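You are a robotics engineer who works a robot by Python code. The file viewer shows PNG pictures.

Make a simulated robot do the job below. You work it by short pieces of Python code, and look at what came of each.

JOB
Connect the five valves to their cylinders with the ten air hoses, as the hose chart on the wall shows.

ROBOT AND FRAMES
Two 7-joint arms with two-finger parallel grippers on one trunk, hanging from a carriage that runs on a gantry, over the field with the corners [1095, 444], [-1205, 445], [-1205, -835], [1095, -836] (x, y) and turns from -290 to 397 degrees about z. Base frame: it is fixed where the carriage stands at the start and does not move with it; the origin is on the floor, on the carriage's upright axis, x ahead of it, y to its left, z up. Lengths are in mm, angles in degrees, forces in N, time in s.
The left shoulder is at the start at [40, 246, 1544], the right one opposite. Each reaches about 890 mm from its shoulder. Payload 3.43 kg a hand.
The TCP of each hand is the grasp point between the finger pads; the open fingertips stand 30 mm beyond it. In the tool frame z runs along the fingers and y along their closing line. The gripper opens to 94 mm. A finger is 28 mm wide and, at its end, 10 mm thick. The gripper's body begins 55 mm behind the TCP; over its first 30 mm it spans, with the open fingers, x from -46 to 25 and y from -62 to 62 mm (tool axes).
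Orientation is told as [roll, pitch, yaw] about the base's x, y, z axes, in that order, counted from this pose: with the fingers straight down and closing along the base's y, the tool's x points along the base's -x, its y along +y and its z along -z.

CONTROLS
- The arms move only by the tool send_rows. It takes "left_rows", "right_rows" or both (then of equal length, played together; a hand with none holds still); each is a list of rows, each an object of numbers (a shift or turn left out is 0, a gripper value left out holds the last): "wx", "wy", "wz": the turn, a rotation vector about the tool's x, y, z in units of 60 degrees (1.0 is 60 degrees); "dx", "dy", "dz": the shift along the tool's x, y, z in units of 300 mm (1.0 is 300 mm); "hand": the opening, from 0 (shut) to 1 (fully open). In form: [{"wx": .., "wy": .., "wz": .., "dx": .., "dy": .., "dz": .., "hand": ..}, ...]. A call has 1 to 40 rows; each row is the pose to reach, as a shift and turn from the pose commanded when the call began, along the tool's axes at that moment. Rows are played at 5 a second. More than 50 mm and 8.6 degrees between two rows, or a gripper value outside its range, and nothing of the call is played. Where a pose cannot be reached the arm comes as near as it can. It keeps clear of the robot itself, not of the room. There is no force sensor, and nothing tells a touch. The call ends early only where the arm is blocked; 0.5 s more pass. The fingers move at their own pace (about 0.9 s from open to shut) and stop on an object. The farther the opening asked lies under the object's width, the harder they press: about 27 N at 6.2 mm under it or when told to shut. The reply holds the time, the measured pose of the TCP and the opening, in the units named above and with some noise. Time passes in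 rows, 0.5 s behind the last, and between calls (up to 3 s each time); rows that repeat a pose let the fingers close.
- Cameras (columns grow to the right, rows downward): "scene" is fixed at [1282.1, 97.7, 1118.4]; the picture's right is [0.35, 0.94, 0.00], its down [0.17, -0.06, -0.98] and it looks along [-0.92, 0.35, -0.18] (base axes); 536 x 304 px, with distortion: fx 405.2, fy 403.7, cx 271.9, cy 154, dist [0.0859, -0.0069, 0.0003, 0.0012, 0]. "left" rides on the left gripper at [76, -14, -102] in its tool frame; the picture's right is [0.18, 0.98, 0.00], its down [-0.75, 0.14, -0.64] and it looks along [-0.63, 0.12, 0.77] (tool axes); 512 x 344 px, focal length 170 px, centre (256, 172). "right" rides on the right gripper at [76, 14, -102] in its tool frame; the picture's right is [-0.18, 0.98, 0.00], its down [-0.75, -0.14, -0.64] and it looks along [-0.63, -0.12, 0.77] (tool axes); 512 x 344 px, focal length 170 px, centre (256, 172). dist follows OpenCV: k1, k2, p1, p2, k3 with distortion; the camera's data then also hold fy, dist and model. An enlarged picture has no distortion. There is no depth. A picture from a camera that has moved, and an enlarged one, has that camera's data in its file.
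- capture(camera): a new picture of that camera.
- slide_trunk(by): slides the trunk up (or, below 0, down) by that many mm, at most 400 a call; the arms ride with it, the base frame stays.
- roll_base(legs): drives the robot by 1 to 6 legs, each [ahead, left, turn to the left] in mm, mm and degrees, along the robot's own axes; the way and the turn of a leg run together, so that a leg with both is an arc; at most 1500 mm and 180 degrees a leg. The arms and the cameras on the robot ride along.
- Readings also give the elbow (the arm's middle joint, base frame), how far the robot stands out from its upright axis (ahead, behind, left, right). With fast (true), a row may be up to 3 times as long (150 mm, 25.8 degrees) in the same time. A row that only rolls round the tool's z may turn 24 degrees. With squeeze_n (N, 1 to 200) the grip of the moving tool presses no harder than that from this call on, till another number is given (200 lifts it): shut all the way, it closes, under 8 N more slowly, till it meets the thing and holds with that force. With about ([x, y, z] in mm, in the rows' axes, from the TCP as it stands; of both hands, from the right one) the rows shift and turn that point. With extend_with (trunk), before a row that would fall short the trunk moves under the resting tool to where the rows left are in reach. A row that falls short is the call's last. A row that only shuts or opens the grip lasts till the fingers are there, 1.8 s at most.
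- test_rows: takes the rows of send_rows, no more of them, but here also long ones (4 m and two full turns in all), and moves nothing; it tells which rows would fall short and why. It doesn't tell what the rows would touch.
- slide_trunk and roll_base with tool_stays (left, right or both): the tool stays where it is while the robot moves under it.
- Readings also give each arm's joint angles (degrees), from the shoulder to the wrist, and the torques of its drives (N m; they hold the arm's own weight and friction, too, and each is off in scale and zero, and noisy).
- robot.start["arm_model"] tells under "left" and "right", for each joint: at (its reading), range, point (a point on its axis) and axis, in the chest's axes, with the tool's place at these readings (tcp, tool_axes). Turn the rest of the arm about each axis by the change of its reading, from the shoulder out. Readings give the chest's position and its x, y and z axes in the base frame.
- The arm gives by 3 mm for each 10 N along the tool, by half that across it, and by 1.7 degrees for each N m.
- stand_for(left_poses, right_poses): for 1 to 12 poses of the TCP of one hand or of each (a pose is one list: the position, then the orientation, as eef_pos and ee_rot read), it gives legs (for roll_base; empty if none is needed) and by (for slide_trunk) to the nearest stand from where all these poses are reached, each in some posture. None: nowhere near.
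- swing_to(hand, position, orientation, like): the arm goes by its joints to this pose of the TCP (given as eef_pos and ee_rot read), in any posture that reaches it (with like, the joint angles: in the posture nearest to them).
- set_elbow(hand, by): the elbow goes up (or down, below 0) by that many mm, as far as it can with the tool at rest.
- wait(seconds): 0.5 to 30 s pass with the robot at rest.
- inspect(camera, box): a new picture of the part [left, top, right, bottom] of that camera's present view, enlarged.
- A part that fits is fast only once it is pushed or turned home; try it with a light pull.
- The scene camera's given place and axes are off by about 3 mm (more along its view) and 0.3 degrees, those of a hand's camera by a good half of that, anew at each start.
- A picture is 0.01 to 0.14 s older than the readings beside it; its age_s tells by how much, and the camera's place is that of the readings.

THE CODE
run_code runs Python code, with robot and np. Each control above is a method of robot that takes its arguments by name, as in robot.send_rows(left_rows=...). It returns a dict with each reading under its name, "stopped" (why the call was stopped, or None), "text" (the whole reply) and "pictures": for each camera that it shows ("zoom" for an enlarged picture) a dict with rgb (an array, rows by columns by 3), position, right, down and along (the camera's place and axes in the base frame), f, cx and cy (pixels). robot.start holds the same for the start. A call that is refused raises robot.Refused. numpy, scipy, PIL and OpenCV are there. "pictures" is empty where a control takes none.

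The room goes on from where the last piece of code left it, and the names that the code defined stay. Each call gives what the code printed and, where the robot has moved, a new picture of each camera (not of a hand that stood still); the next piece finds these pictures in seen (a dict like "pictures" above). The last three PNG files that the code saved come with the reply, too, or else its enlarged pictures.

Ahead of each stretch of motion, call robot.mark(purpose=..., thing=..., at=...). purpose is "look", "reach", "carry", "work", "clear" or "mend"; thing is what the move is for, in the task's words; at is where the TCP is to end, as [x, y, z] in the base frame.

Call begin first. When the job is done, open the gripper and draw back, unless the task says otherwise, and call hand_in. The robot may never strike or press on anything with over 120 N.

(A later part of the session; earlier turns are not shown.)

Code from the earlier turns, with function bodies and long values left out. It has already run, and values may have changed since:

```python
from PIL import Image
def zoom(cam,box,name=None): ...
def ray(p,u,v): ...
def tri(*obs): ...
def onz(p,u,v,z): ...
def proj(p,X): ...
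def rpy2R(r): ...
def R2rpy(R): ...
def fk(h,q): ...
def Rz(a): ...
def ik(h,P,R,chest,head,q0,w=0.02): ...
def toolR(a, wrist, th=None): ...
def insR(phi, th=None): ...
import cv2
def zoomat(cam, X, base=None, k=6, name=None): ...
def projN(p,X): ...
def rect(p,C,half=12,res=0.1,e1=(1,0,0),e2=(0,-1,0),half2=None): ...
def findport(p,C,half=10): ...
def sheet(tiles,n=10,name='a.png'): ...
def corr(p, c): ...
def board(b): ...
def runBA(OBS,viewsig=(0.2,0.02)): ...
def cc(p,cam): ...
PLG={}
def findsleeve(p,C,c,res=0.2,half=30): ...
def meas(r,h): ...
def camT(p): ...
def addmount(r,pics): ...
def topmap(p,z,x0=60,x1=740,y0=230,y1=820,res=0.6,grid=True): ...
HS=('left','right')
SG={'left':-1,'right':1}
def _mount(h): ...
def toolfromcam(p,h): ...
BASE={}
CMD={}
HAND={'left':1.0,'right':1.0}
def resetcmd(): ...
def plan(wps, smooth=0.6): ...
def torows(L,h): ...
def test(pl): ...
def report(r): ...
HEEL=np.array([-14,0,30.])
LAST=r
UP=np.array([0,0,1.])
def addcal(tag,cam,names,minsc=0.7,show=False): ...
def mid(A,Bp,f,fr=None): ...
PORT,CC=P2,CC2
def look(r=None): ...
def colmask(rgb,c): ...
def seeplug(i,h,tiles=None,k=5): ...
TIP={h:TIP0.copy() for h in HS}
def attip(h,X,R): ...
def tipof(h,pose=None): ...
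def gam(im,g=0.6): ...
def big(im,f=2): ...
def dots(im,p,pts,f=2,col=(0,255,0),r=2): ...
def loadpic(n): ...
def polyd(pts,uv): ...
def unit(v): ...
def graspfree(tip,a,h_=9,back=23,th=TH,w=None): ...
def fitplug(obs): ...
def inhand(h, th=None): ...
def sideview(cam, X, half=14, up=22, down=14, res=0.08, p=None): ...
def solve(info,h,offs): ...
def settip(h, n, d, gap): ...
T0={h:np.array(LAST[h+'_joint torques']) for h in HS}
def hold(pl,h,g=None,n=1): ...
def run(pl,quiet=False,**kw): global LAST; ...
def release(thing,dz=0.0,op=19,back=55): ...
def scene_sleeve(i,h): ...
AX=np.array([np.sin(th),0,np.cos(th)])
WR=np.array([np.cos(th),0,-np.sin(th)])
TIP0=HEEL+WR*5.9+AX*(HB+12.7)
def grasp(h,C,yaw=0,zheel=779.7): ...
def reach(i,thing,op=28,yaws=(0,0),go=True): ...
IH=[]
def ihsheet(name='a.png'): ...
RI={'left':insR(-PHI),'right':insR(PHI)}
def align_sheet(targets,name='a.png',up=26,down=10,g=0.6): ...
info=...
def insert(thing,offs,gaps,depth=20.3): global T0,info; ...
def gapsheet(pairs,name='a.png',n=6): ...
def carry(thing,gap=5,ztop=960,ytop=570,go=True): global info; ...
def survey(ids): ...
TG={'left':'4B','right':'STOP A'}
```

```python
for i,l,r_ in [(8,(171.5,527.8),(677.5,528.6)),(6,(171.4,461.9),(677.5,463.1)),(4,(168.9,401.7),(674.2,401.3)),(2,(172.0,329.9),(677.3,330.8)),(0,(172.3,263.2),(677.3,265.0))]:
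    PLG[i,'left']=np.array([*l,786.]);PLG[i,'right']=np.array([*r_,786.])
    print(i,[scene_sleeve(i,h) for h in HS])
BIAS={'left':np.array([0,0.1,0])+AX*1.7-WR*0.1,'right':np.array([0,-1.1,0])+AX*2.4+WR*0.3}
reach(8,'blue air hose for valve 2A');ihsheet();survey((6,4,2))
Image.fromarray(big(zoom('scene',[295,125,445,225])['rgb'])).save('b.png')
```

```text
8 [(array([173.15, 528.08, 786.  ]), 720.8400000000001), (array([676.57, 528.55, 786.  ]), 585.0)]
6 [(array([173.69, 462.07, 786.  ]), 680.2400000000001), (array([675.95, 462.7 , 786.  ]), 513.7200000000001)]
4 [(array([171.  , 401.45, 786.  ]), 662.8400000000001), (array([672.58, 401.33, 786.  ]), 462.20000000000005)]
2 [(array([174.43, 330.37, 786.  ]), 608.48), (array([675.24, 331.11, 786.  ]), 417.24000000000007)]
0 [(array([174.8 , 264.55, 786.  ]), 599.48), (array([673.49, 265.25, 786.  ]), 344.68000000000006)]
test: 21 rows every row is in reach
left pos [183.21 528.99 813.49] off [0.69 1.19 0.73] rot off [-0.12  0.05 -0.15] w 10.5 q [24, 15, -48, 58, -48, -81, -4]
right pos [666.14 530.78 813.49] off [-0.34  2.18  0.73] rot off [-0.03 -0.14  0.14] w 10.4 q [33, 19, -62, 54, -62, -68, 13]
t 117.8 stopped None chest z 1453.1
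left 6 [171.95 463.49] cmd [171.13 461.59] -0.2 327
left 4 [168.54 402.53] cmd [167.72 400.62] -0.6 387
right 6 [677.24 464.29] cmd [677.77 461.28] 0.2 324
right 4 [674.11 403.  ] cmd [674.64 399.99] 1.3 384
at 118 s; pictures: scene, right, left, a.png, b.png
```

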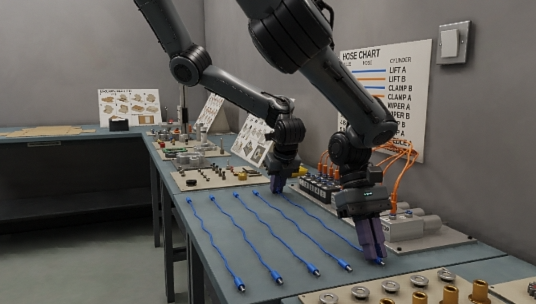

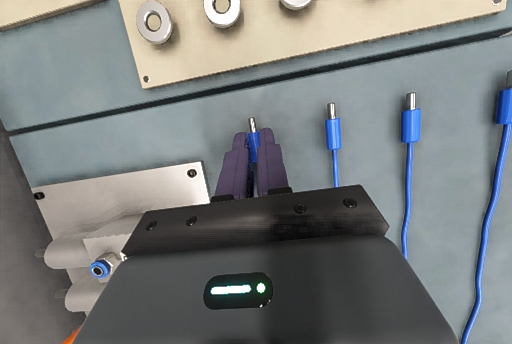

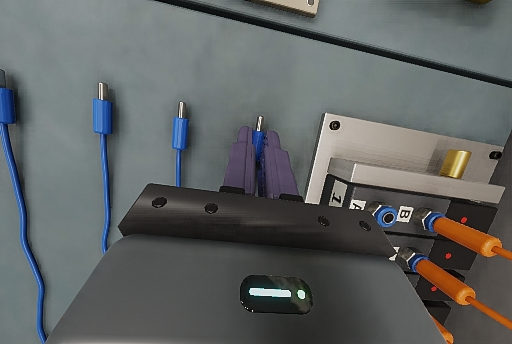

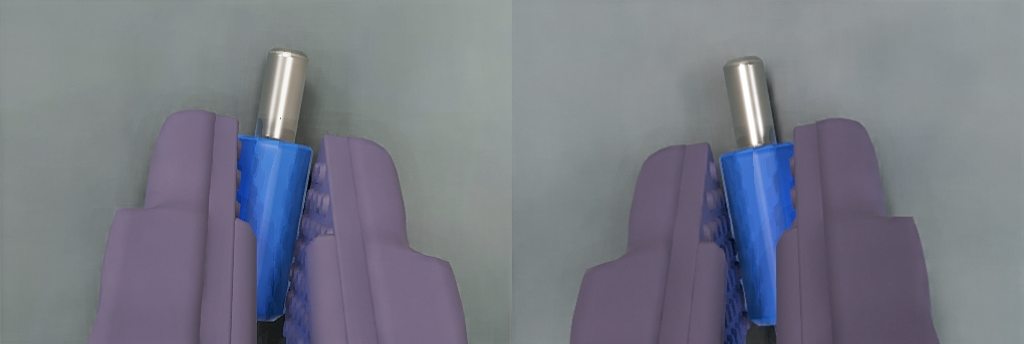

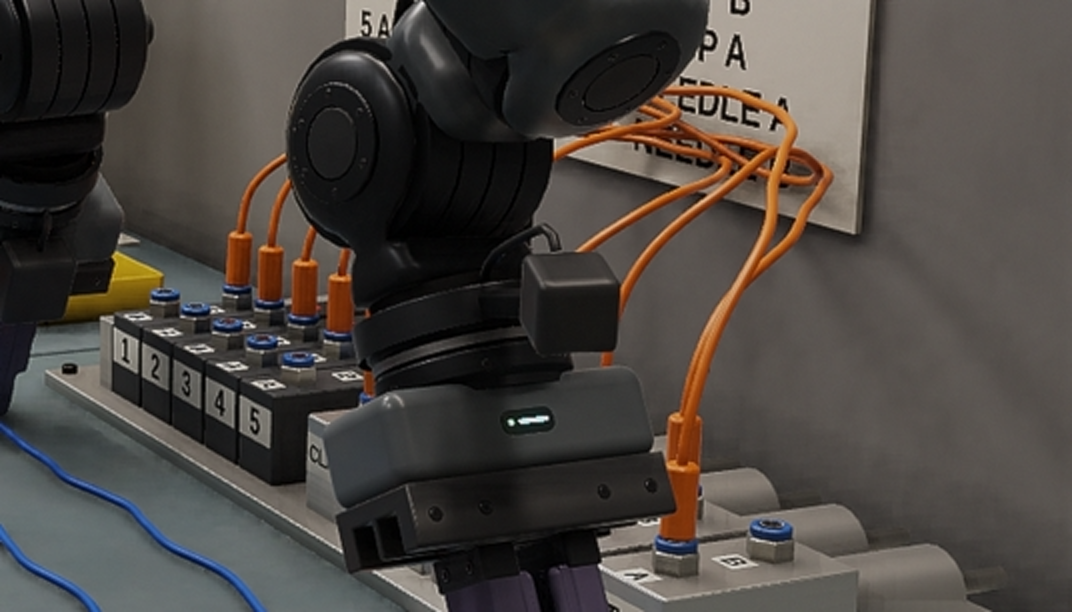

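```python
def carry(thing,gap=6,ztop=965,ytop=530,side={},go=True):
    global info
    for h in HS: TIP[h]=TIP0+BIAS[h]
    lift={h:(CMD[h][0]+np.array([-SG[h]*7,0,35]),CMD[h][1],None) for h in HS};lift['v']=85
    wd={h:-unit([RI[h][0,2],RI[h][1,2],0]) for h in HS}
    e={h:(*attip(h,PORT[TG[h]]+UP*gap,RI[h]),None) for h in HS};e['v']=55
    m2={h:(*attip(h,PORT[TG[h]]+(wd[h]*side[h]+UP*22 if h in side else UP*32+wd[h]*6),RI[h]),None) for h in HS};m2['v']=140
    top={h:(*attip(h,(PORT[TG[h]]+wd[h]*side.get(h,0))*[1,0,0]+[0,ytop,ztop],RI[h]),None) for h in HS};top['w']=36
    m={h:(*mid(lift[h],top[h],0.5,0.55),None) for h in HS};m['w']=36
    for h in HS: m[h][0][1]-=15;m[h][0][2]+=10
    pl=plan([lift,m,top,m2,e]);r=test(pl)
    if 'every row' not in r['text'] or not go: return pl
    robot.mark(purpose='carry',thing=thing,at=[float(x) for x in e['right'][0]])
    run(pl);IH.append([inhand(h) for h in HS]);ihsheet('b.png');info=align_sheet(TG)
TG={'left':'2A','right':'CLAMP B'};RI={'left':insR(-25),'right':insR(50.5)}
pl=carry('',side={'right':42},go=False)
for i in range(0,len(pl['left'])):
    print(i,[ (pl[h][i][0]+pl[h][i][1]@TIP[h]).round(0) for h in HS],[ (pl[h][i][0]+pl[h][i][1]@np.array([76,SG[h]*14,-102])).round(0) for h in HS],[(pl['right'][i][0]+pl['right'][i][1]@np.array([x,-52,-55])).round(0) for x in (25,-25)])
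```

```text
test: 30 rows every row is in reach
0 [array([144., 528., 787.]), array([705., 530., 787.])] [array([164., 514., 940.]), array([685., 515., 940.])] [array([663., 581., 874.]), array([618., 581., 851.])]
1 [array([146., 528., 795.]), array([704., 530., 795.])] [array([165., 514., 948.]), array([684., 515., 948.])] [array([661., 581., 882.]), array([617., 581., 859.])]
2 [array([149., 528., 809.]), array([700., 530., 810.])] [array([168., 513., 962.]), array([681., 514., 962.])] [array([658., 580., 897.]), array([614., 581., 874.])]
3 [array([153., 526., 822.]), array([692., 528., 822.])] [array([166., 509., 975.]), array([679., 511., 975.])] [array([654., 578., 912.]), array([609., 579., 890.])]
4 [array([158., 523., 830.]), array([679., 526., 830.])] [array([160., 498., 983.]), array([678., 504., 983.])] [array([650., 574., 924.]), array([604., 577., 907.])]
5 [array([163., 520., 837.]), array([664., 523., 837.])] [array([153., 486., 988.]), array([677., 495., 989.])] [array([646., 569., 935.]), array([598., 574., 923.])]
6 [array([168., 517., 845.]), array([648., 520., 845.])] [array([147., 474., 992.]), array([676., 487., 993.])] [array([642., 563., 946.]), array([593., 570., 938.])]
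7 [array([174., 515., 853.]), array([633., 518., 853.])] [array([143., 461., 995.]), array([673., 478., 997.])] [array([638., 557., 955.]), array([589., 566., 953.])]
8 [array([180., 513., 862.]), array([617., 516., 861.])] [array([139., 449., 997.]), array([669., 469., 999.])] [array([634., 551., 964.]), array([585., 562., 966.])]
9 [array([186., 511., 870.]), array([601., 514., 870.])] [array([137., 437., 998.]), array([ 665.,  461., 1000.])] [array([629., 545., 971.]), array([581., 557., 979.])]
10 [array([192., 509., 880.]), array([585., 512., 879.])] [array([137., 426., 998.]), array([ 659.,  452., 1000.])] [array([623., 538., 978.]), array([577., 552., 991.])]
11 [array([198., 509., 889.]), array([568., 512., 888.])] [array([138., 415., 997.]), array([ 651.,  445., 1000.])] [array([617., 533., 984.]), array([ 573.,  547., 1002.])]
12 [array([204., 511., 899.]), array([550., 513., 898.])] [array([140., 408., 995.]), array([641., 439., 999.])] [array([609., 529., 989.]), array([ 567.,  544., 1012.])]
13 [array([210., 514., 909.]), array([531., 516., 908.])] [array([145., 402., 993.]), array([629., 435., 997.])] [array([599., 526., 994.]), array([ 560.,  542., 1021.])]
14 [array([216., 517., 919.]), array([512., 518., 919.])] [array([150., 396., 991.]), array([615., 431., 994.])] [array([589., 523., 997.]), array([ 553.,  540., 1029.])]
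15 [array([222., 520., 930.]), array([494., 521., 930.])] [array([157., 392., 989.]), array([600., 428., 992.])] [array([ 578.,  521., 1000.]), array([ 546.,  537., 1036.])]
16 [array([228., 523., 942.]), array([475., 524., 941.])] [array([166., 389., 987.]), array([584., 425., 989.])] [array([ 566.,  518., 1003.]), array([ 538.,  534., 1042.])]
17 [array([233., 527., 953.]), array([457., 527., 953.])] [array([175., 387., 985.]), array([567., 423., 987.])] [array([ 553.,  516., 1006.]), array([ 530.,  532., 1047.])]
18 [array([237., 533., 958.]), array([444., 534., 957.])] [array([183., 390., 980.]), array([553., 427., 980.])] [array([ 543.,  519., 1002.]), array([ 524.,  535., 1046.])]
19 [array([237., 547., 947.]), array([440., 550., 945.])] [array([185., 402., 966.]), array([548., 442., 965.])] [array([540., 534., 988.]), array([ 522.,  549., 1032.])]
20 [array([237., 562., 930.]), array([440., 569., 926.])] [array([185., 418., 949.]), array([548., 461., 946.])] [array([540., 553., 969.]), array([ 522.,  568., 1013.])]
21 [array([236., 578., 913.]), array([440., 589., 907.])] [array([184., 434., 932.]), array([548., 480., 927.])] [array([540., 573., 950.]), array([522., 588., 994.])]
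22 [array([236., 594., 896.]), array([440., 608., 888.])] [array([184., 449., 915.]), array([548., 499., 908.])] [array([540., 592., 931.]), array([522., 607., 975.])]
23 [array([235., 608., 880.]), array([439., 626., 871.])] [array([184., 463., 899.]), array([547., 517., 891.])] [array([539., 610., 914.]), array([521., 625., 958.])]
24 [array([236., 615., 869.]), array([434., 637., 861.])] [array([184., 470., 889.]), array([542., 528., 881.])] [array([534., 621., 904.]), array([516., 636., 948.])]
25 [array([236., 617., 863.]), array([427., 644., 857.])] [array([184., 472., 882.]), array([535., 535., 877.])] [array([527., 628., 900.]), array([508., 643., 944.])]
26 [array([237., 618., 857.]), array([419., 650., 853.])] [array([185., 473., 876.]), array([527., 542., 873.])] [array([519., 634., 896.]), array([501., 649., 940.])]
27 [array([237., 619., 851.]), array([412., 656., 850.])] [array([185., 474., 870.]), array([520., 547., 870.])] [array([512., 640., 893.]), array([494., 655., 937.])]
28 [array([238., 620., 848.]), array([408., 659., 848.])] [array([186., 475., 867.]), array([516., 551., 868.])] [array([508., 643., 891.]), array([490., 658., 935.])]
29 [array([238., 620., 847.]), array([408., 660., 848.])] [array([186., 475., 867.]), array([516., 551., 867.])] [array([507., 644., 890.]), array([489., 659., 935.])]
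at 118 s; pictures: scene
```

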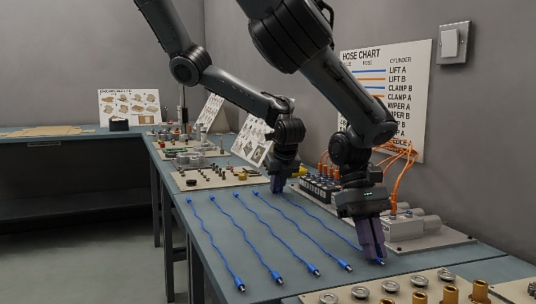

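```python
carry('blue air hose to valve 2A and cylinder CLAMP B',side={'right':42})
```

```text
test: 30 rows every row is in reach
left pos [226.25 594.95 885.18] off [-0.05 -0.06 -0.71] rot off [ 0.12  0.08 -0.05] w 10.5 q [-9, 14, -13, 82, -14, -6, 8]
right pos [428.23 642.75 884.81] off [ 0.56  0.87 -1.85] rot off [-0.15 -0.09  0.04] w 0.0 q [17, 12, -36, 60, -25, 0, 10]
t 124.3 stopped None chest z 1453.7
at 124 s; pictures: scene, right, left, b.png, a.png
```

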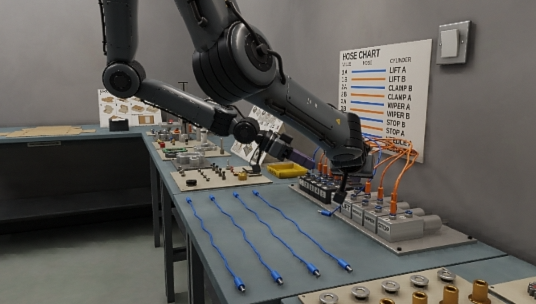

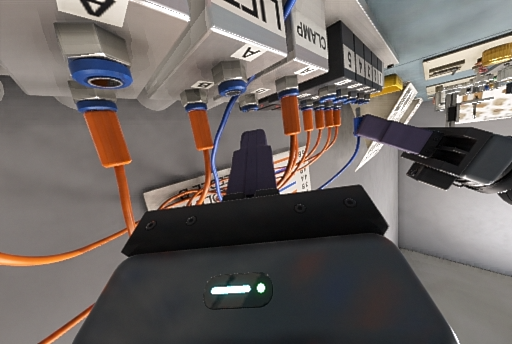

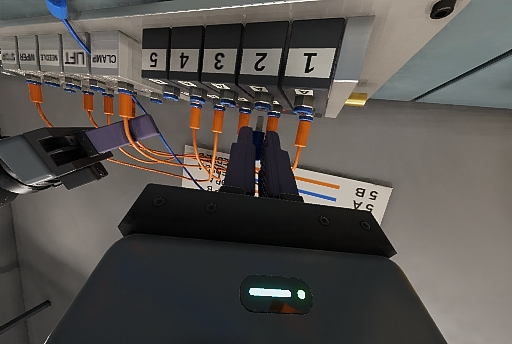

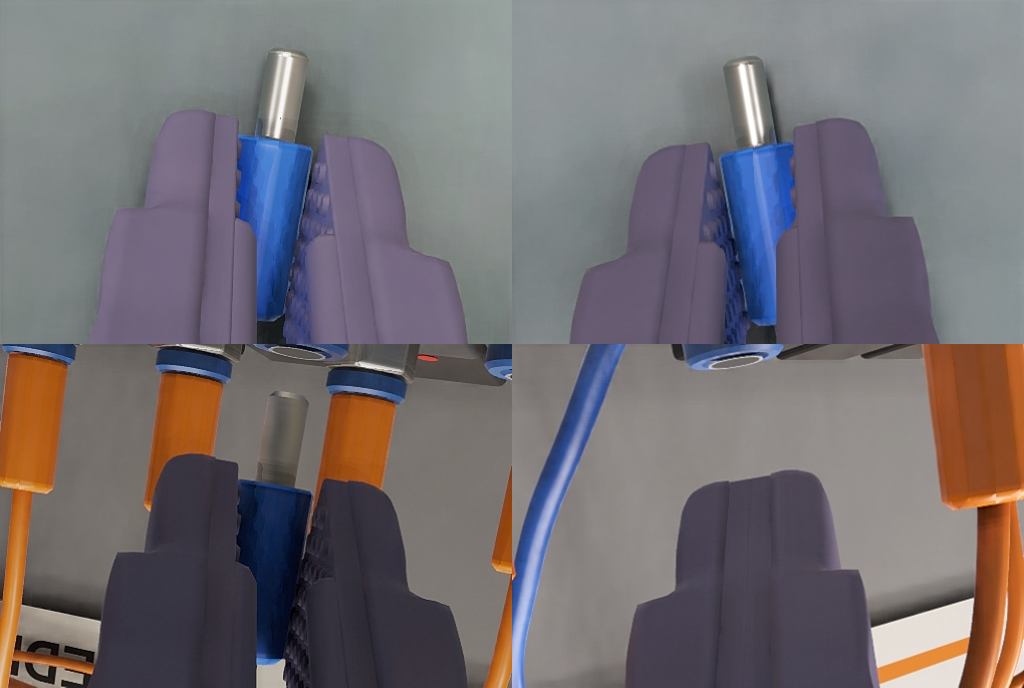

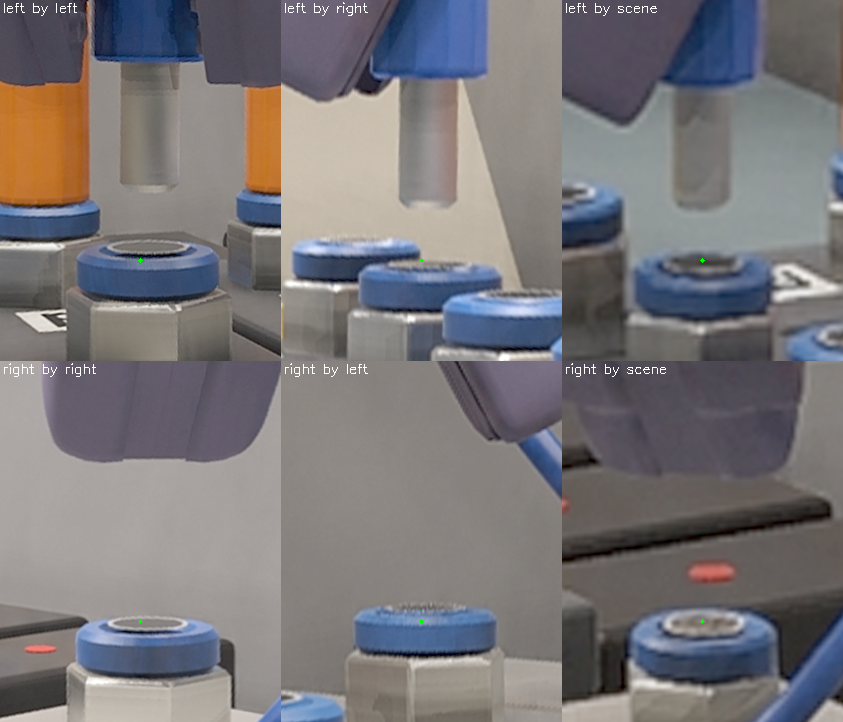

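```python
def insert(thing,offs,gaps,depth=20.3):
    global T0,info
    hs=list(offs)
    for h in hs:
        d=solve(info,h,offs[h]) if isinstance(offs[h],dict) else np.r_[offs[h],0];settip(h,TG[h],d,gaps[h])
        print(h,'TIP-TIP0',TIP[h]-TIP0,'a',(TIP[h]-TIP0)@AX,'w',(TIP[h]-TIP0)@WR)
    robot.mark(purpose='work',thing=thing,at=[float(x) for x in attip(hs[-1],PORT[TG[hs[-1]]]-UP*13,RI[hs[-1]])[0]])
    e0={h:(*attip(h,PORT[TG[h]]+UP*2,RI[h]),None) for h in hs};e0['t']=0.35
    e1={h:(*attip(h,PORT[TG[h]]-UP*3,RI[h]),None) for h in hs};e1['v']=12
    e={h:(*attip(h,PORT[TG[h]]-UP*depth,RI[h]),None) for h in hs};e['v']=22
    T0={h:np.array(LAST[h+'_joint torques']) for h in hs}
    run(plan([e0,e1,e],smooth=0.3))
    for h in hs: print(h,'dtorque',np.array(LAST[h+'_joint torques'])-T0[h])
    info=align_sheet({h:TG[h] for h in hs})
insert('push the blue hose end into valve 2A',{'left':{'left':0.15,'right':-0.25,'scene':-0.1}},{'left':5.7})
V2=cc(zoomat('scene',[430,560,810],BASE['scene']),'scene');Image.fromarray(big(gam(V2['rgb'],0.8))).save('b.png')
V1=cc(zoom('left',[10,0,138,86]),'left');Image.fromarray(big(gam(V1['rgb'],0.7))).save('c.png')
```

```text
left offset [ 0.1  -0.22] res [ 0.01  0.06 -0.06]
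left TIP-TIP0 [ 1.79 -0.08  0.88] a 1.9999999999999702 w 0.06183485563343452
left pos [225.67 594.84 865.58] off [-0.53 -0.39  5.69] rot off [ 0.94 -0.34 -0.11] w 10.5 q [-7, 14, -13, 77, -13, -2, 6]
right pos [427.05 641.36 885.38] off [-0.62 -0.52 -1.29] rot off [-0.15 -0.04  0.01] w 0.0 q [17, 12, -36, 60, -25, 0, 10]
t 126.3 stopped None chest z 1453.9
left dtorque [-2.9   0.24 -0.96 -6.97  0.14 -2.54 -0.11]
at 126 s; pictures: scene, left, a.png, b.png, c.png
```

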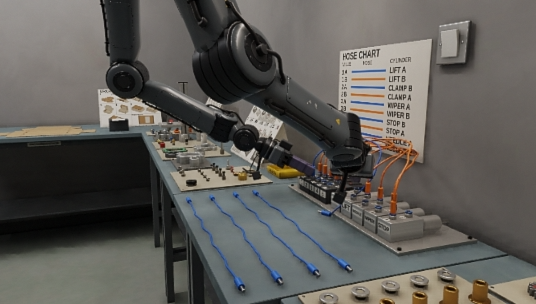

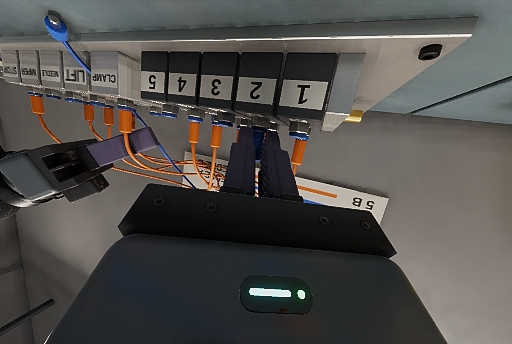

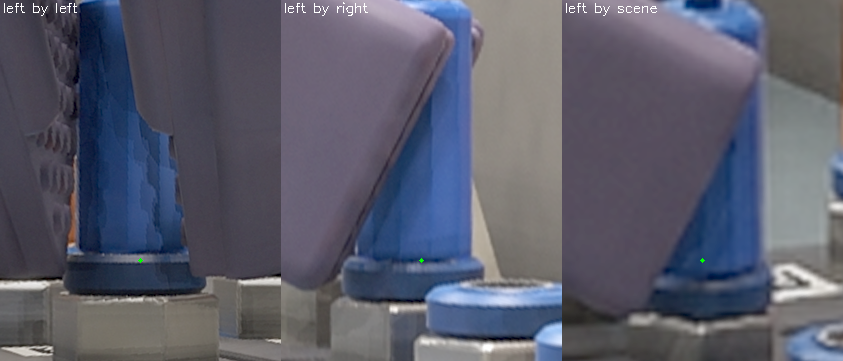

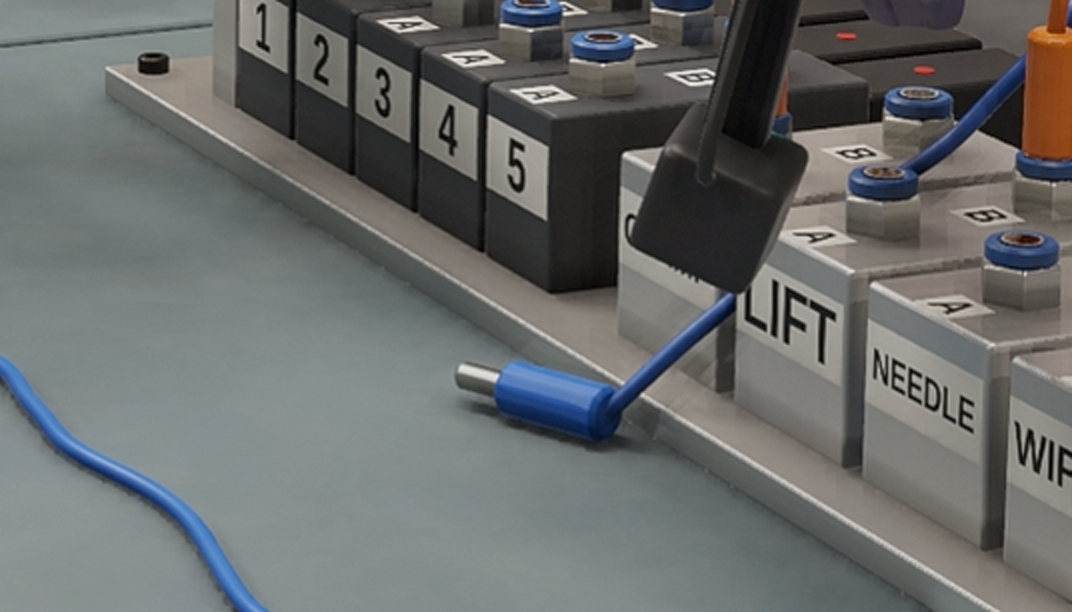

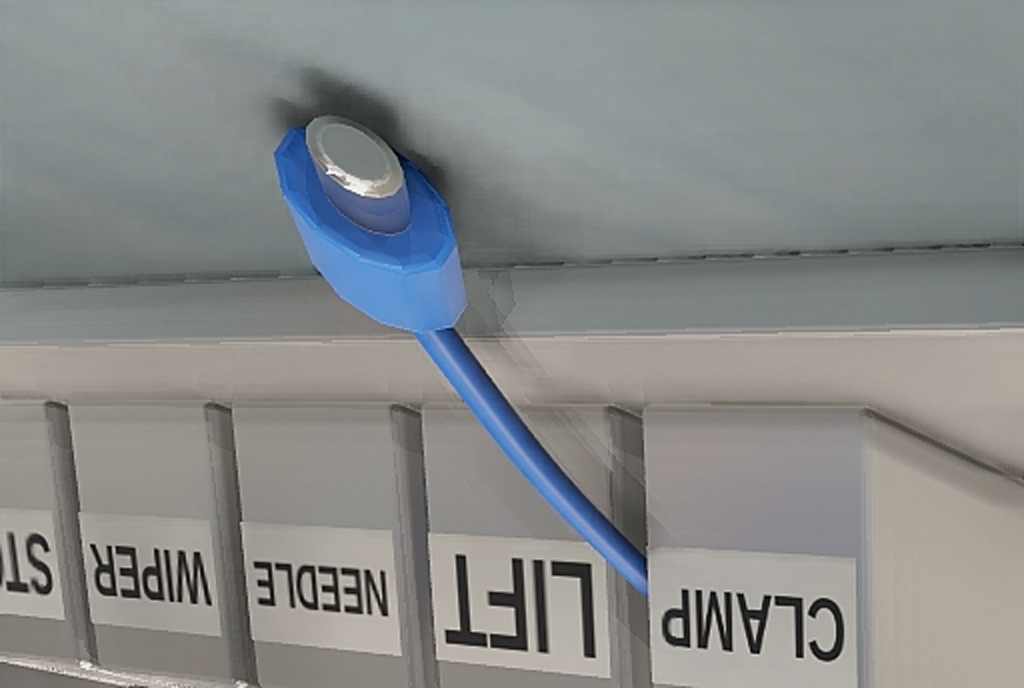

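```python
tip,a,res=fitplug([(V2,0,(460/2,376/2)),(V2,12.7,(506/2,386/2)),(V2,38.7,(604/2,413/2)),(V1,0,(353/2,154/2)),(V1,12.7,(368/2,199/2))]);print(tip,a,res)
print('hose',tri((V2,735/2,302/2),(V1,640/2,578/2)))
for thr in (62,66):
    P,R=graspfree(tip-unit(a)*0.7,a,h_=6.0,back=22.5 if thr==62 else 25,th=thr)
    print(thr,P,R2rpy(R),'heel',P+R@HEEL,'box',[(P+R@np.array([-46,y,z])).round(0) for y in(-18,18) for z in (-55,-95)],'body',[(P+R@np.array([-25,y,-55])).round(0) for y in(-52,52)],'cam',(P+R@np.array([76,14,-102])).round(0),'wrist',(P+R@np.array([0,0,-190])).round(0))
```

```text
[391.25 559.06 786.3 ] [-0.91 -0.42  0.01] [ 1.07 -4.36  1.68 -2.44  2.27 -1.4   0.75 -0.53 -1.08 -2.68]
hose (array([433.43, 600.69, 809.07]), [0.48, 0.48])
62 [425.04 574.56 813.  ] [-0.   28.56 24.64] heel [423.19 573.71 779.96] box [array([493., 586., 839.]), array([511., 594., 874.]), array([478., 619., 839.]), array([496., 627., 874.])] body [array([491., 547., 849.]), array([447., 642., 849.])] cam [403. 580. 939.] wrist [508. 612. 980.]
66 [425.22 574.64 813.04] [ 0.   24.56 24.64] heel [425.46 574.75 779.93] box [array([492., 585., 844.]), array([507., 592., 880.]), array([477., 618., 844.]), array([492., 625., 880.])] body [array([488., 546., 853.]), array([445., 641., 853.])] cam [395. 576. 937.] wrist [497. 608. 986.]
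at 126 s; pictures: none, as the robot has not moved
```

```python
a=unit([a[0],a[1],0]);tipL=np.array([391.25,559.06,786.0])
RL=toolR(a,UP,90);PLg=(tipL-a*(12.7-2.5))*[1,1,0]+UP*780.3-RL@HEEL
TIPL=RL.T@(tipL-PLg);print(PLg,R2rpy(RL),TIPL)
Htip=np.array([425,535,915.]);RLh=toolR([0,0,-1],a,90);PLh=Htip-RLh@TIPL
RRh=insR(50.5);TIPD=HEEL+WR*9+AX*(25.5+12.7);PRh=Htip-RRh@TIPD
print(PLh,R2rpy(RLh),PRh)
wdR=-unit([RRh[0,2],RRh[1,2],0])
L=[(CMD['left'][0]+UP*6.5-CMD['left'][1][:,2]*55,CMD['left'][1],.2),(PLg+UP*90,RL,.15),(PLg,RL,.15),(PLg+UP*60,RL,0.),(PLh,RLh,0.),(PLh,RLh,0.)]
W=(PRh+wdR*100+UP*20,RRh,.3)
Rr=[(CMD['right'][0]+wdR*60+UP*30,CMD['right'][1],.0),W,W,W,W,(PRh,RRh,.3)]
r=robot.test_rows(left_rows=torows(L,'left'),right_rows=torows(Rr,'right'));print(r['text'])
```

```text
[387.8  557.48 810.3 ] [ 0.    0.   24.64] [-3.8 -0.  24.3]
solution.py:74: UserWarning: Gimbal lock detected. Setting third angle to zero since it is not possible to uniquely determine all angles.
[402.91 524.87 911.2 ] [ 24.64 -90.     0.  ] [443.57 519.7  954.92]
every row is in reach
at 126 s; pictures: scene
```

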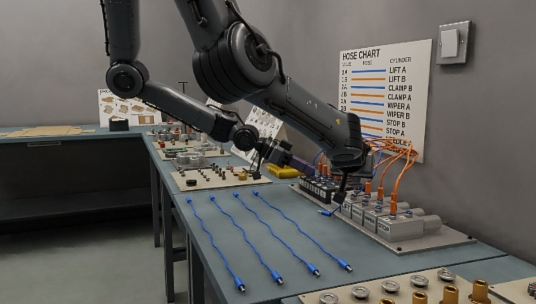

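```python
robot.mark(purpose='clear',thing='blue air hose on 2A',at=[float(x) for x in L[0][0]])
P,R=CMD['left'];P=P+UP*6.5
p1={'left':[(P,R,0.),(P,R,18/94)],'right':[(*CMD['right'],0.)]*2}
sv=CMD['left'];CMD['left']=(P,R);HAND['left']=18/94
p2=plan([{'left':(P-R[:,2]*55,R,18),'right':(CMD['right'][0]+wdR*62+UP*25,CMD['right'][1],None),'v':90}],smooth=0.4);CMD['left']=sv;HAND['left']=0.
run({h:p1[h]+p2[h] for h in HS},quiet=True)
gapsheet([('2A','left'),('2A','scene'),('2A','right')],'c.png',n=3)
robot.mark(purpose='mend',thing='slipped end of the blue air hose',at=[float(x) for x in PLg])
w1={'left':(np.array([340,525,905.]),mid(CMD['left'],(PLg,RL),0.75)[1],15),'right':(W[0],W[1],30)}
w2={'left':(PLg+UP*50+[0,-4,0],RL,15),'v':150};w3={'left':(PLg+UP*20,RL,15),'v':90}
pl=plan([w1,w2,w3]);r=test(pl)
if 'every row' in r['text']:
    run(pl)
    V1=cc(zoomat('left',tipL-a*15,BASE['left']),'left');V2=cc(zoomat('scene',tipL-a*20+UP*10,BASE['scene']),'scene')
    for nm,p in (('a.png',V1),('b.png',V2)):
        im=big(gam(p['rgb'],0.8));dots(im,p,[tipL-a*s for s in (0,12.7,38.7)]);dots(im,p,[CMD['left'][0]+RL@np.array([x,y,30]) for x in(-14,14) for y in(-7.5,7.5)],col=(255,0,0));Image.fromarray(im).save(nm)
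```

```text
test: 15 rows every row is in reach
left pos [386.17 557.8  830.5 ] off [-1.62  0.32  0.2 ] rot off [-0.21 -0.25  0.29] w 15.6 q [24, -3, -34, 52, -35, -70, 2]
right pos [521.93 456.48 973.27] off [ 1.2   0.39 -1.66] rot off [-0.26 -0.18  0.18] w 30.0 q [-19, 37, -25, 111, -22, -8, 18]
t 132.3 stopped None chest z 1453.7
at 132 s; pictures: scene, right, left, c.png, a.png, b.png
```

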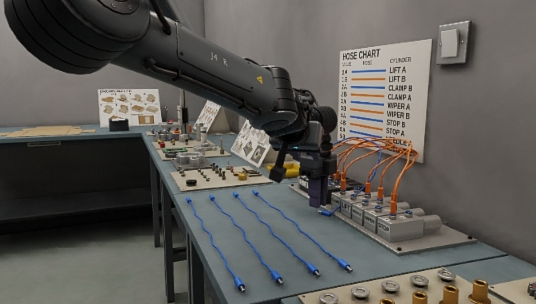

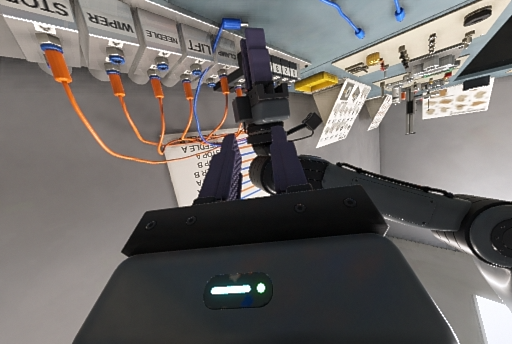

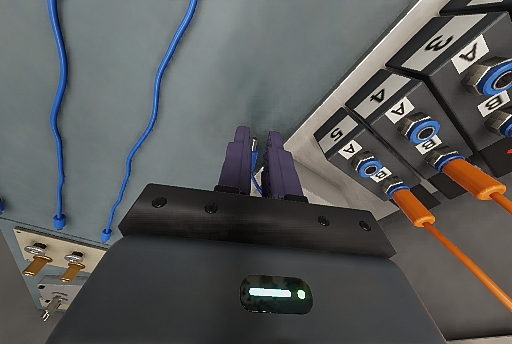

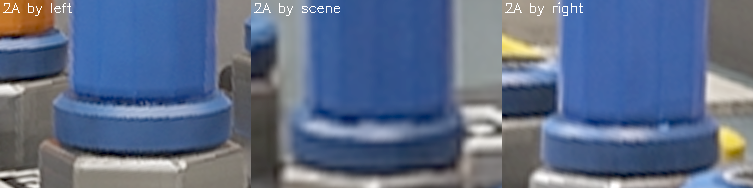

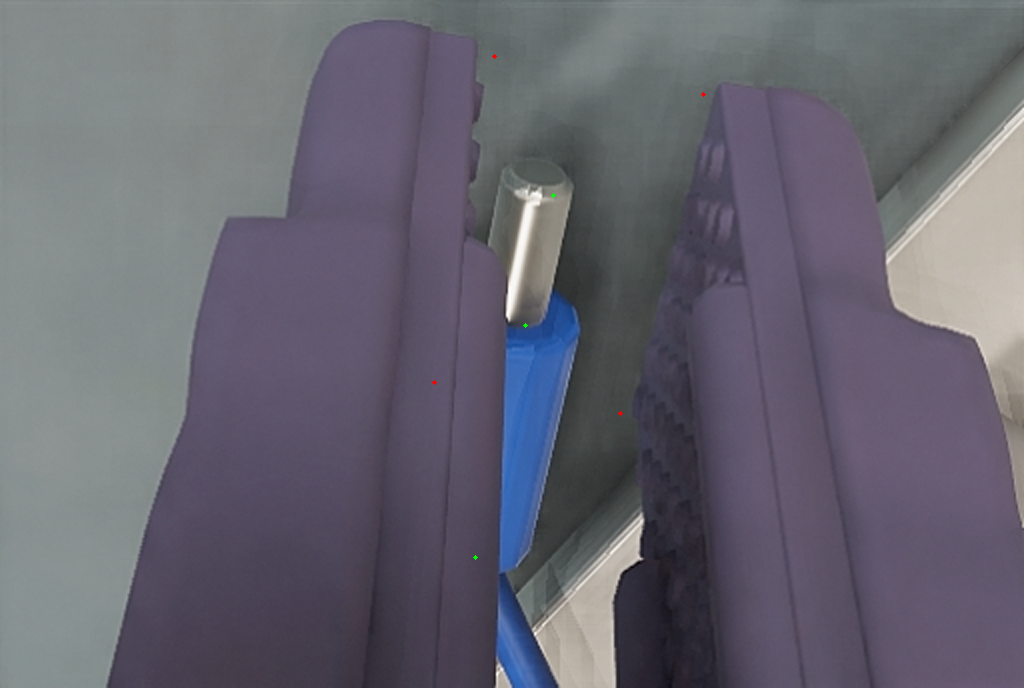

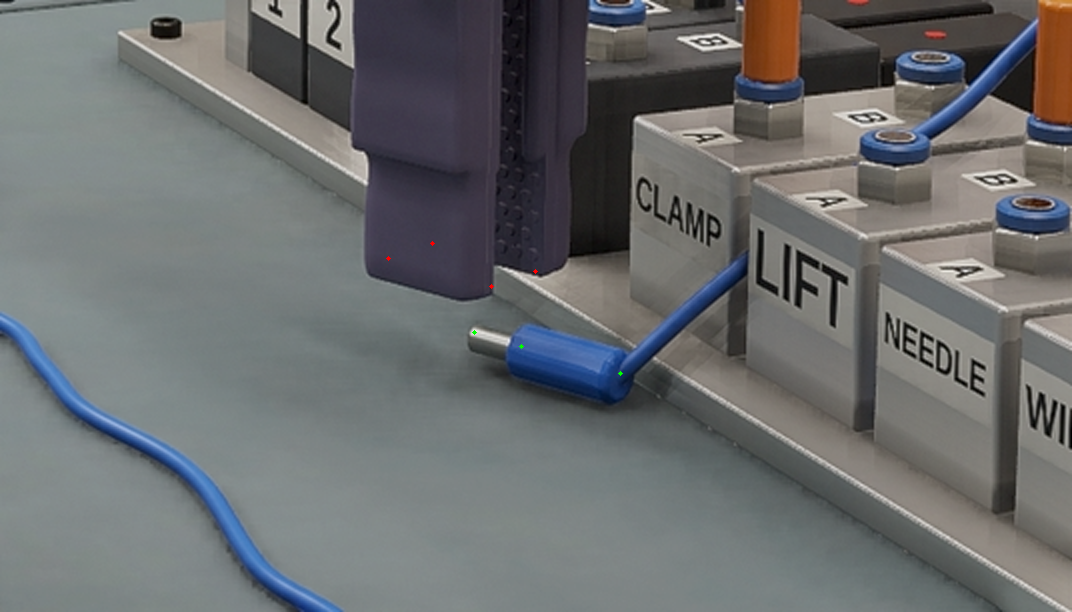

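```python
pl=plan([{'left':(PLg,RL,15),'v':55}],smooth=0.3);hold(pl,None);hold(pl,None,0)
run(pl);T1=np.array(LAST['left_joint torques']);I0=inhand('left')
if 3<LAST['left_width']<7:
    run(plan([{'left':(PLg+UP*70+[6,-8,0],RL,None),'v':55}],smooth=0.4));print(np.array(LAST['left_joint torques'])-T1)
    I1=inhand('left');Image.fromarray(np.hstack([gam(I0['rgb'],.8),gam(I1['rgb'],.8)])).save('a.png')
    Image.fromarray(big(gam(zoom('scene',[300,140,420,230])['rgb'],0.8))).save('b.png')
    Image.fromarray(big(gam(zoom('right',[130,0,340,180])['rgb'],0.8))[::-1,::-1]).save('c.png')
```

```text
left pos [388.12 556.52 810.9 ] off [ 0.32 -0.95  0.6 ] rot off [-0.11  0.2   0.18] w 4.6 q [25, -3, -37, 47, -32, -66, 0]
right pos [522.08 456.28 973.06] off [ 1.36  0.2  -1.87] rot off [-0.26 -0.19  0.12] w 30.0 q [-19, 37, -25, 111, -22, -8, 18]
t 134.1 stopped None chest z 1453.7
left pos [393.96 549.58 880.33] off [0.17 0.1  0.03] rot off [-0.11  0.19  0.17] w 4.6 q [19, -4, -28, 65, -42, -81, 5]
right pos [521.92 456.37 973.26] off [ 1.19  0.29 -1.66] rot off [-0.26 -0.19  0.18] w 30.0 q [-19, 37, -25, 111, -22, -8, 18]
t 136.2 stopped None chest z 1453.7
[ 0.01 -1.82 -1.11  1.29 -0.25 -0.12  0.04]
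at 136 s; pictures: scene, left, a.png, b.png, c.png
```

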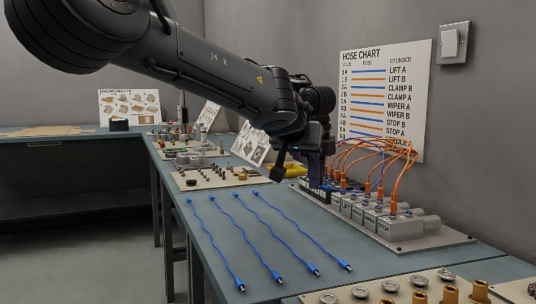

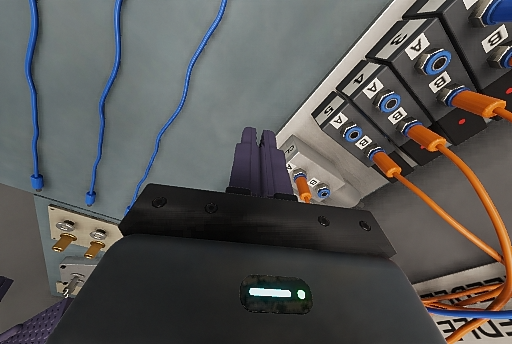

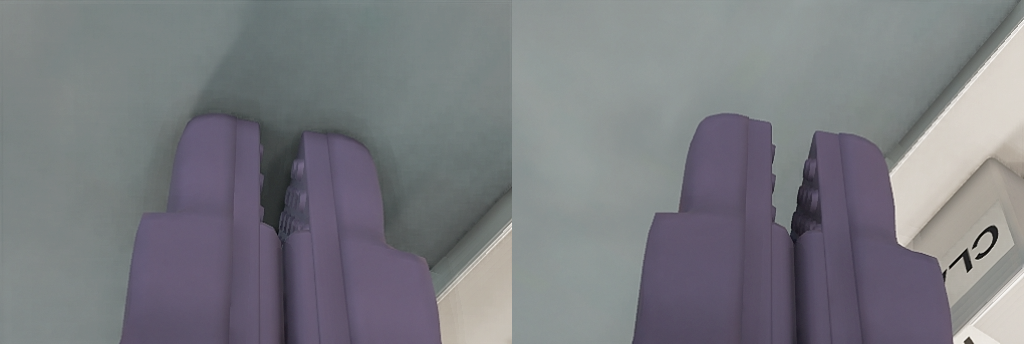

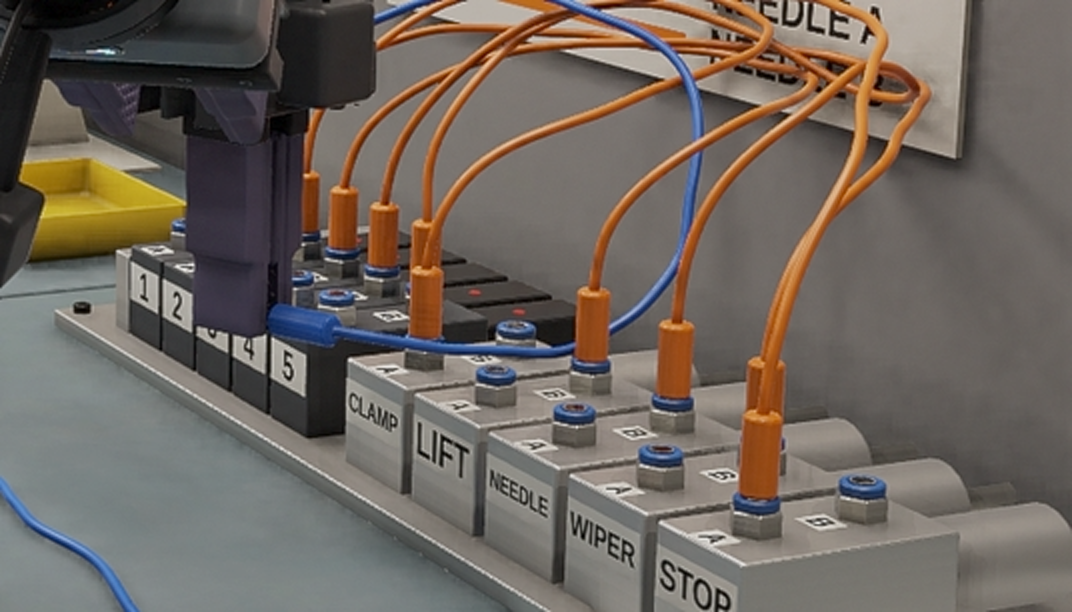

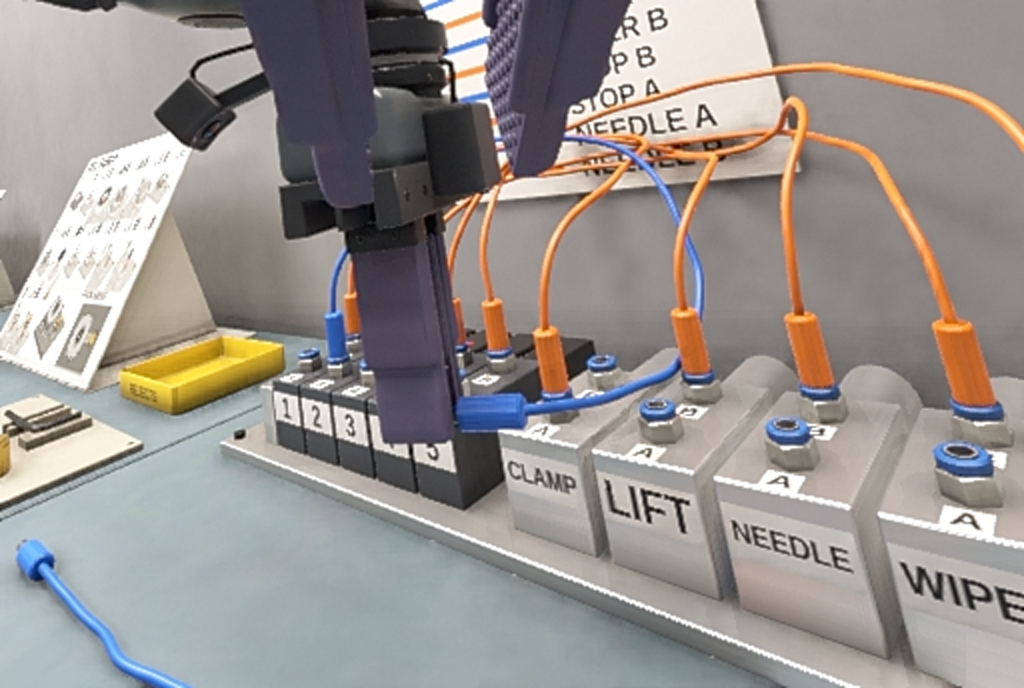

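```python
Htip=np.array([425,535,930.]);PLh=Htip-RLh@TIPL;PRh=Htip-RRh@TIPD
w1={'left':(mid(CMD['left'],(PLh,RLh),0.5)[0]+UP*12,mid(CMD['left'],(PLh,RLh),0.5)[1],None),'right':(*CMD['right'],None),'w':30}
w2={'left':(PLh,RLh,None),'right':(PRh+wdR*40+UP*6,RRh,28),'w':30}
pl=plan([w1,w2]);r=test(pl)
def freeviews(X,cams,name='a.png',up=45,down=8,half=22):
    tiles=[];out={}
    for cam in cams:
        im,e1,p=sideview(cam,X,half=half,up=up,down=down,res=0.1);im=gam(im,0.65).copy();out[cam]=e1
        for s in (0,12.7,38.7): cv2.circle(im,(int(half*10),int((up-s)*10)),2,(0,255,0),-1)
        cv2.putText(im,cam,(2,12),0,0.45,(255,255,255));tiles.append(im);print(cam,e1)
    sheet(tiles,len(tiles),name);return out
if 'every row' in r['text']:
    run(pl);freeviews(Htip,['right','left','scene'])
    Image.fromarray(big(gam(zoom('scene',[290,100,450,220])['rgb'],0.8))).save('b.png')
```

```text
test: 18 rows every row is in reach
left pos [402.81 524.99 924.63] off [-0.1   0.12 -1.57] rot off [0.18 0.03 0.31] w 4.6 q [4, 4, -9, 56, -61, 20, -24]
right pos [474.6  494.87 973.83] off [ 0.17  0.62 -2.09] rot off [-0.06  0.2   0.19] w 28.2 q [-11, 30, -29, 106, -23, -13, 17]
t 140.1 stopped None chest z 1453.7
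right [0.69 0.73 0.  ]
left [ 0.52 -0.86  0.  ]
scene [0.46 0.89 0.  ]
at 140 s; pictures: scene, right, left, a.png, b.png
```

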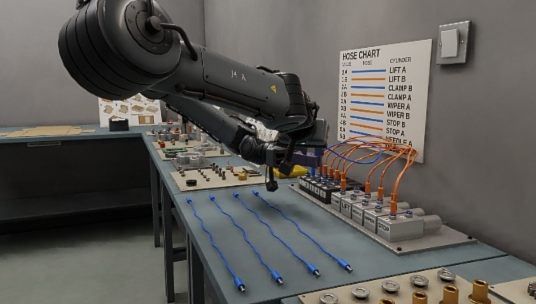

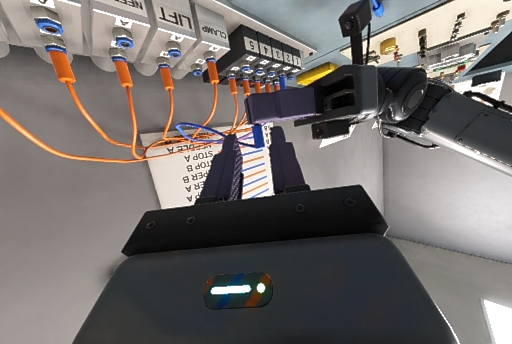

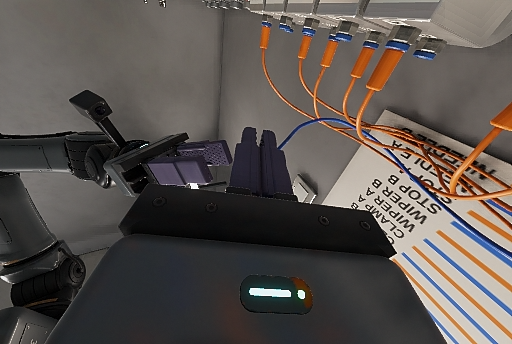

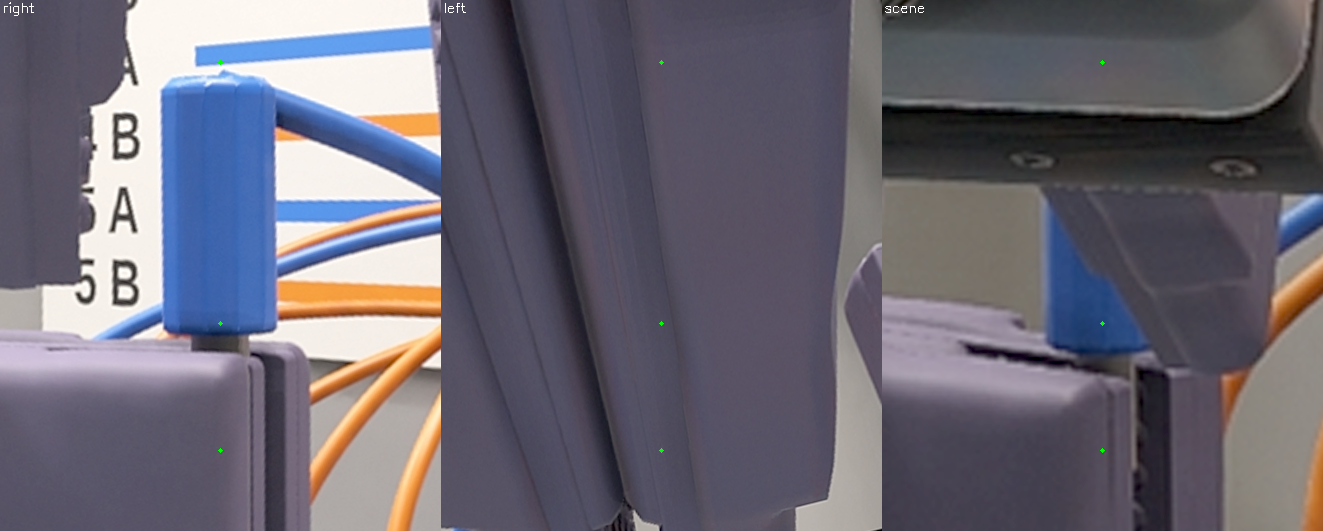

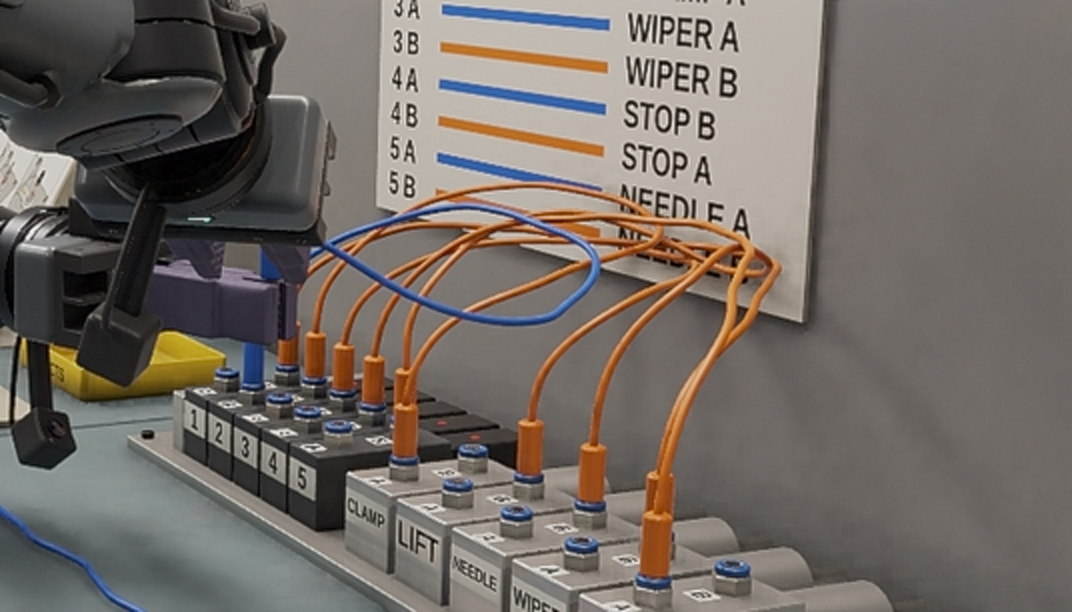

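```python
look();freeviews(Htip,['right'],half=45,up=70,down=5)
VS=cc(zoom('scene',[305,125,405,185]),'scene');VR=cc(zoom('right',[160,80,290,168]),'right');VL=cc(zoom('left',[260,90,512,270]),'left')
Image.fromarray(np.vstack([big(gam(VS['rgb'],0.8))[:,:1024],big(gam(VR['rgb'],0.8))])).save('b.png');Image.fromarray(big(gam(VL['rgb'],0.7))).save('c.png')
```

```text
right [0.69 0.73 0.  ]
at 140 s; pictures: a.png, b.png, c.png
```

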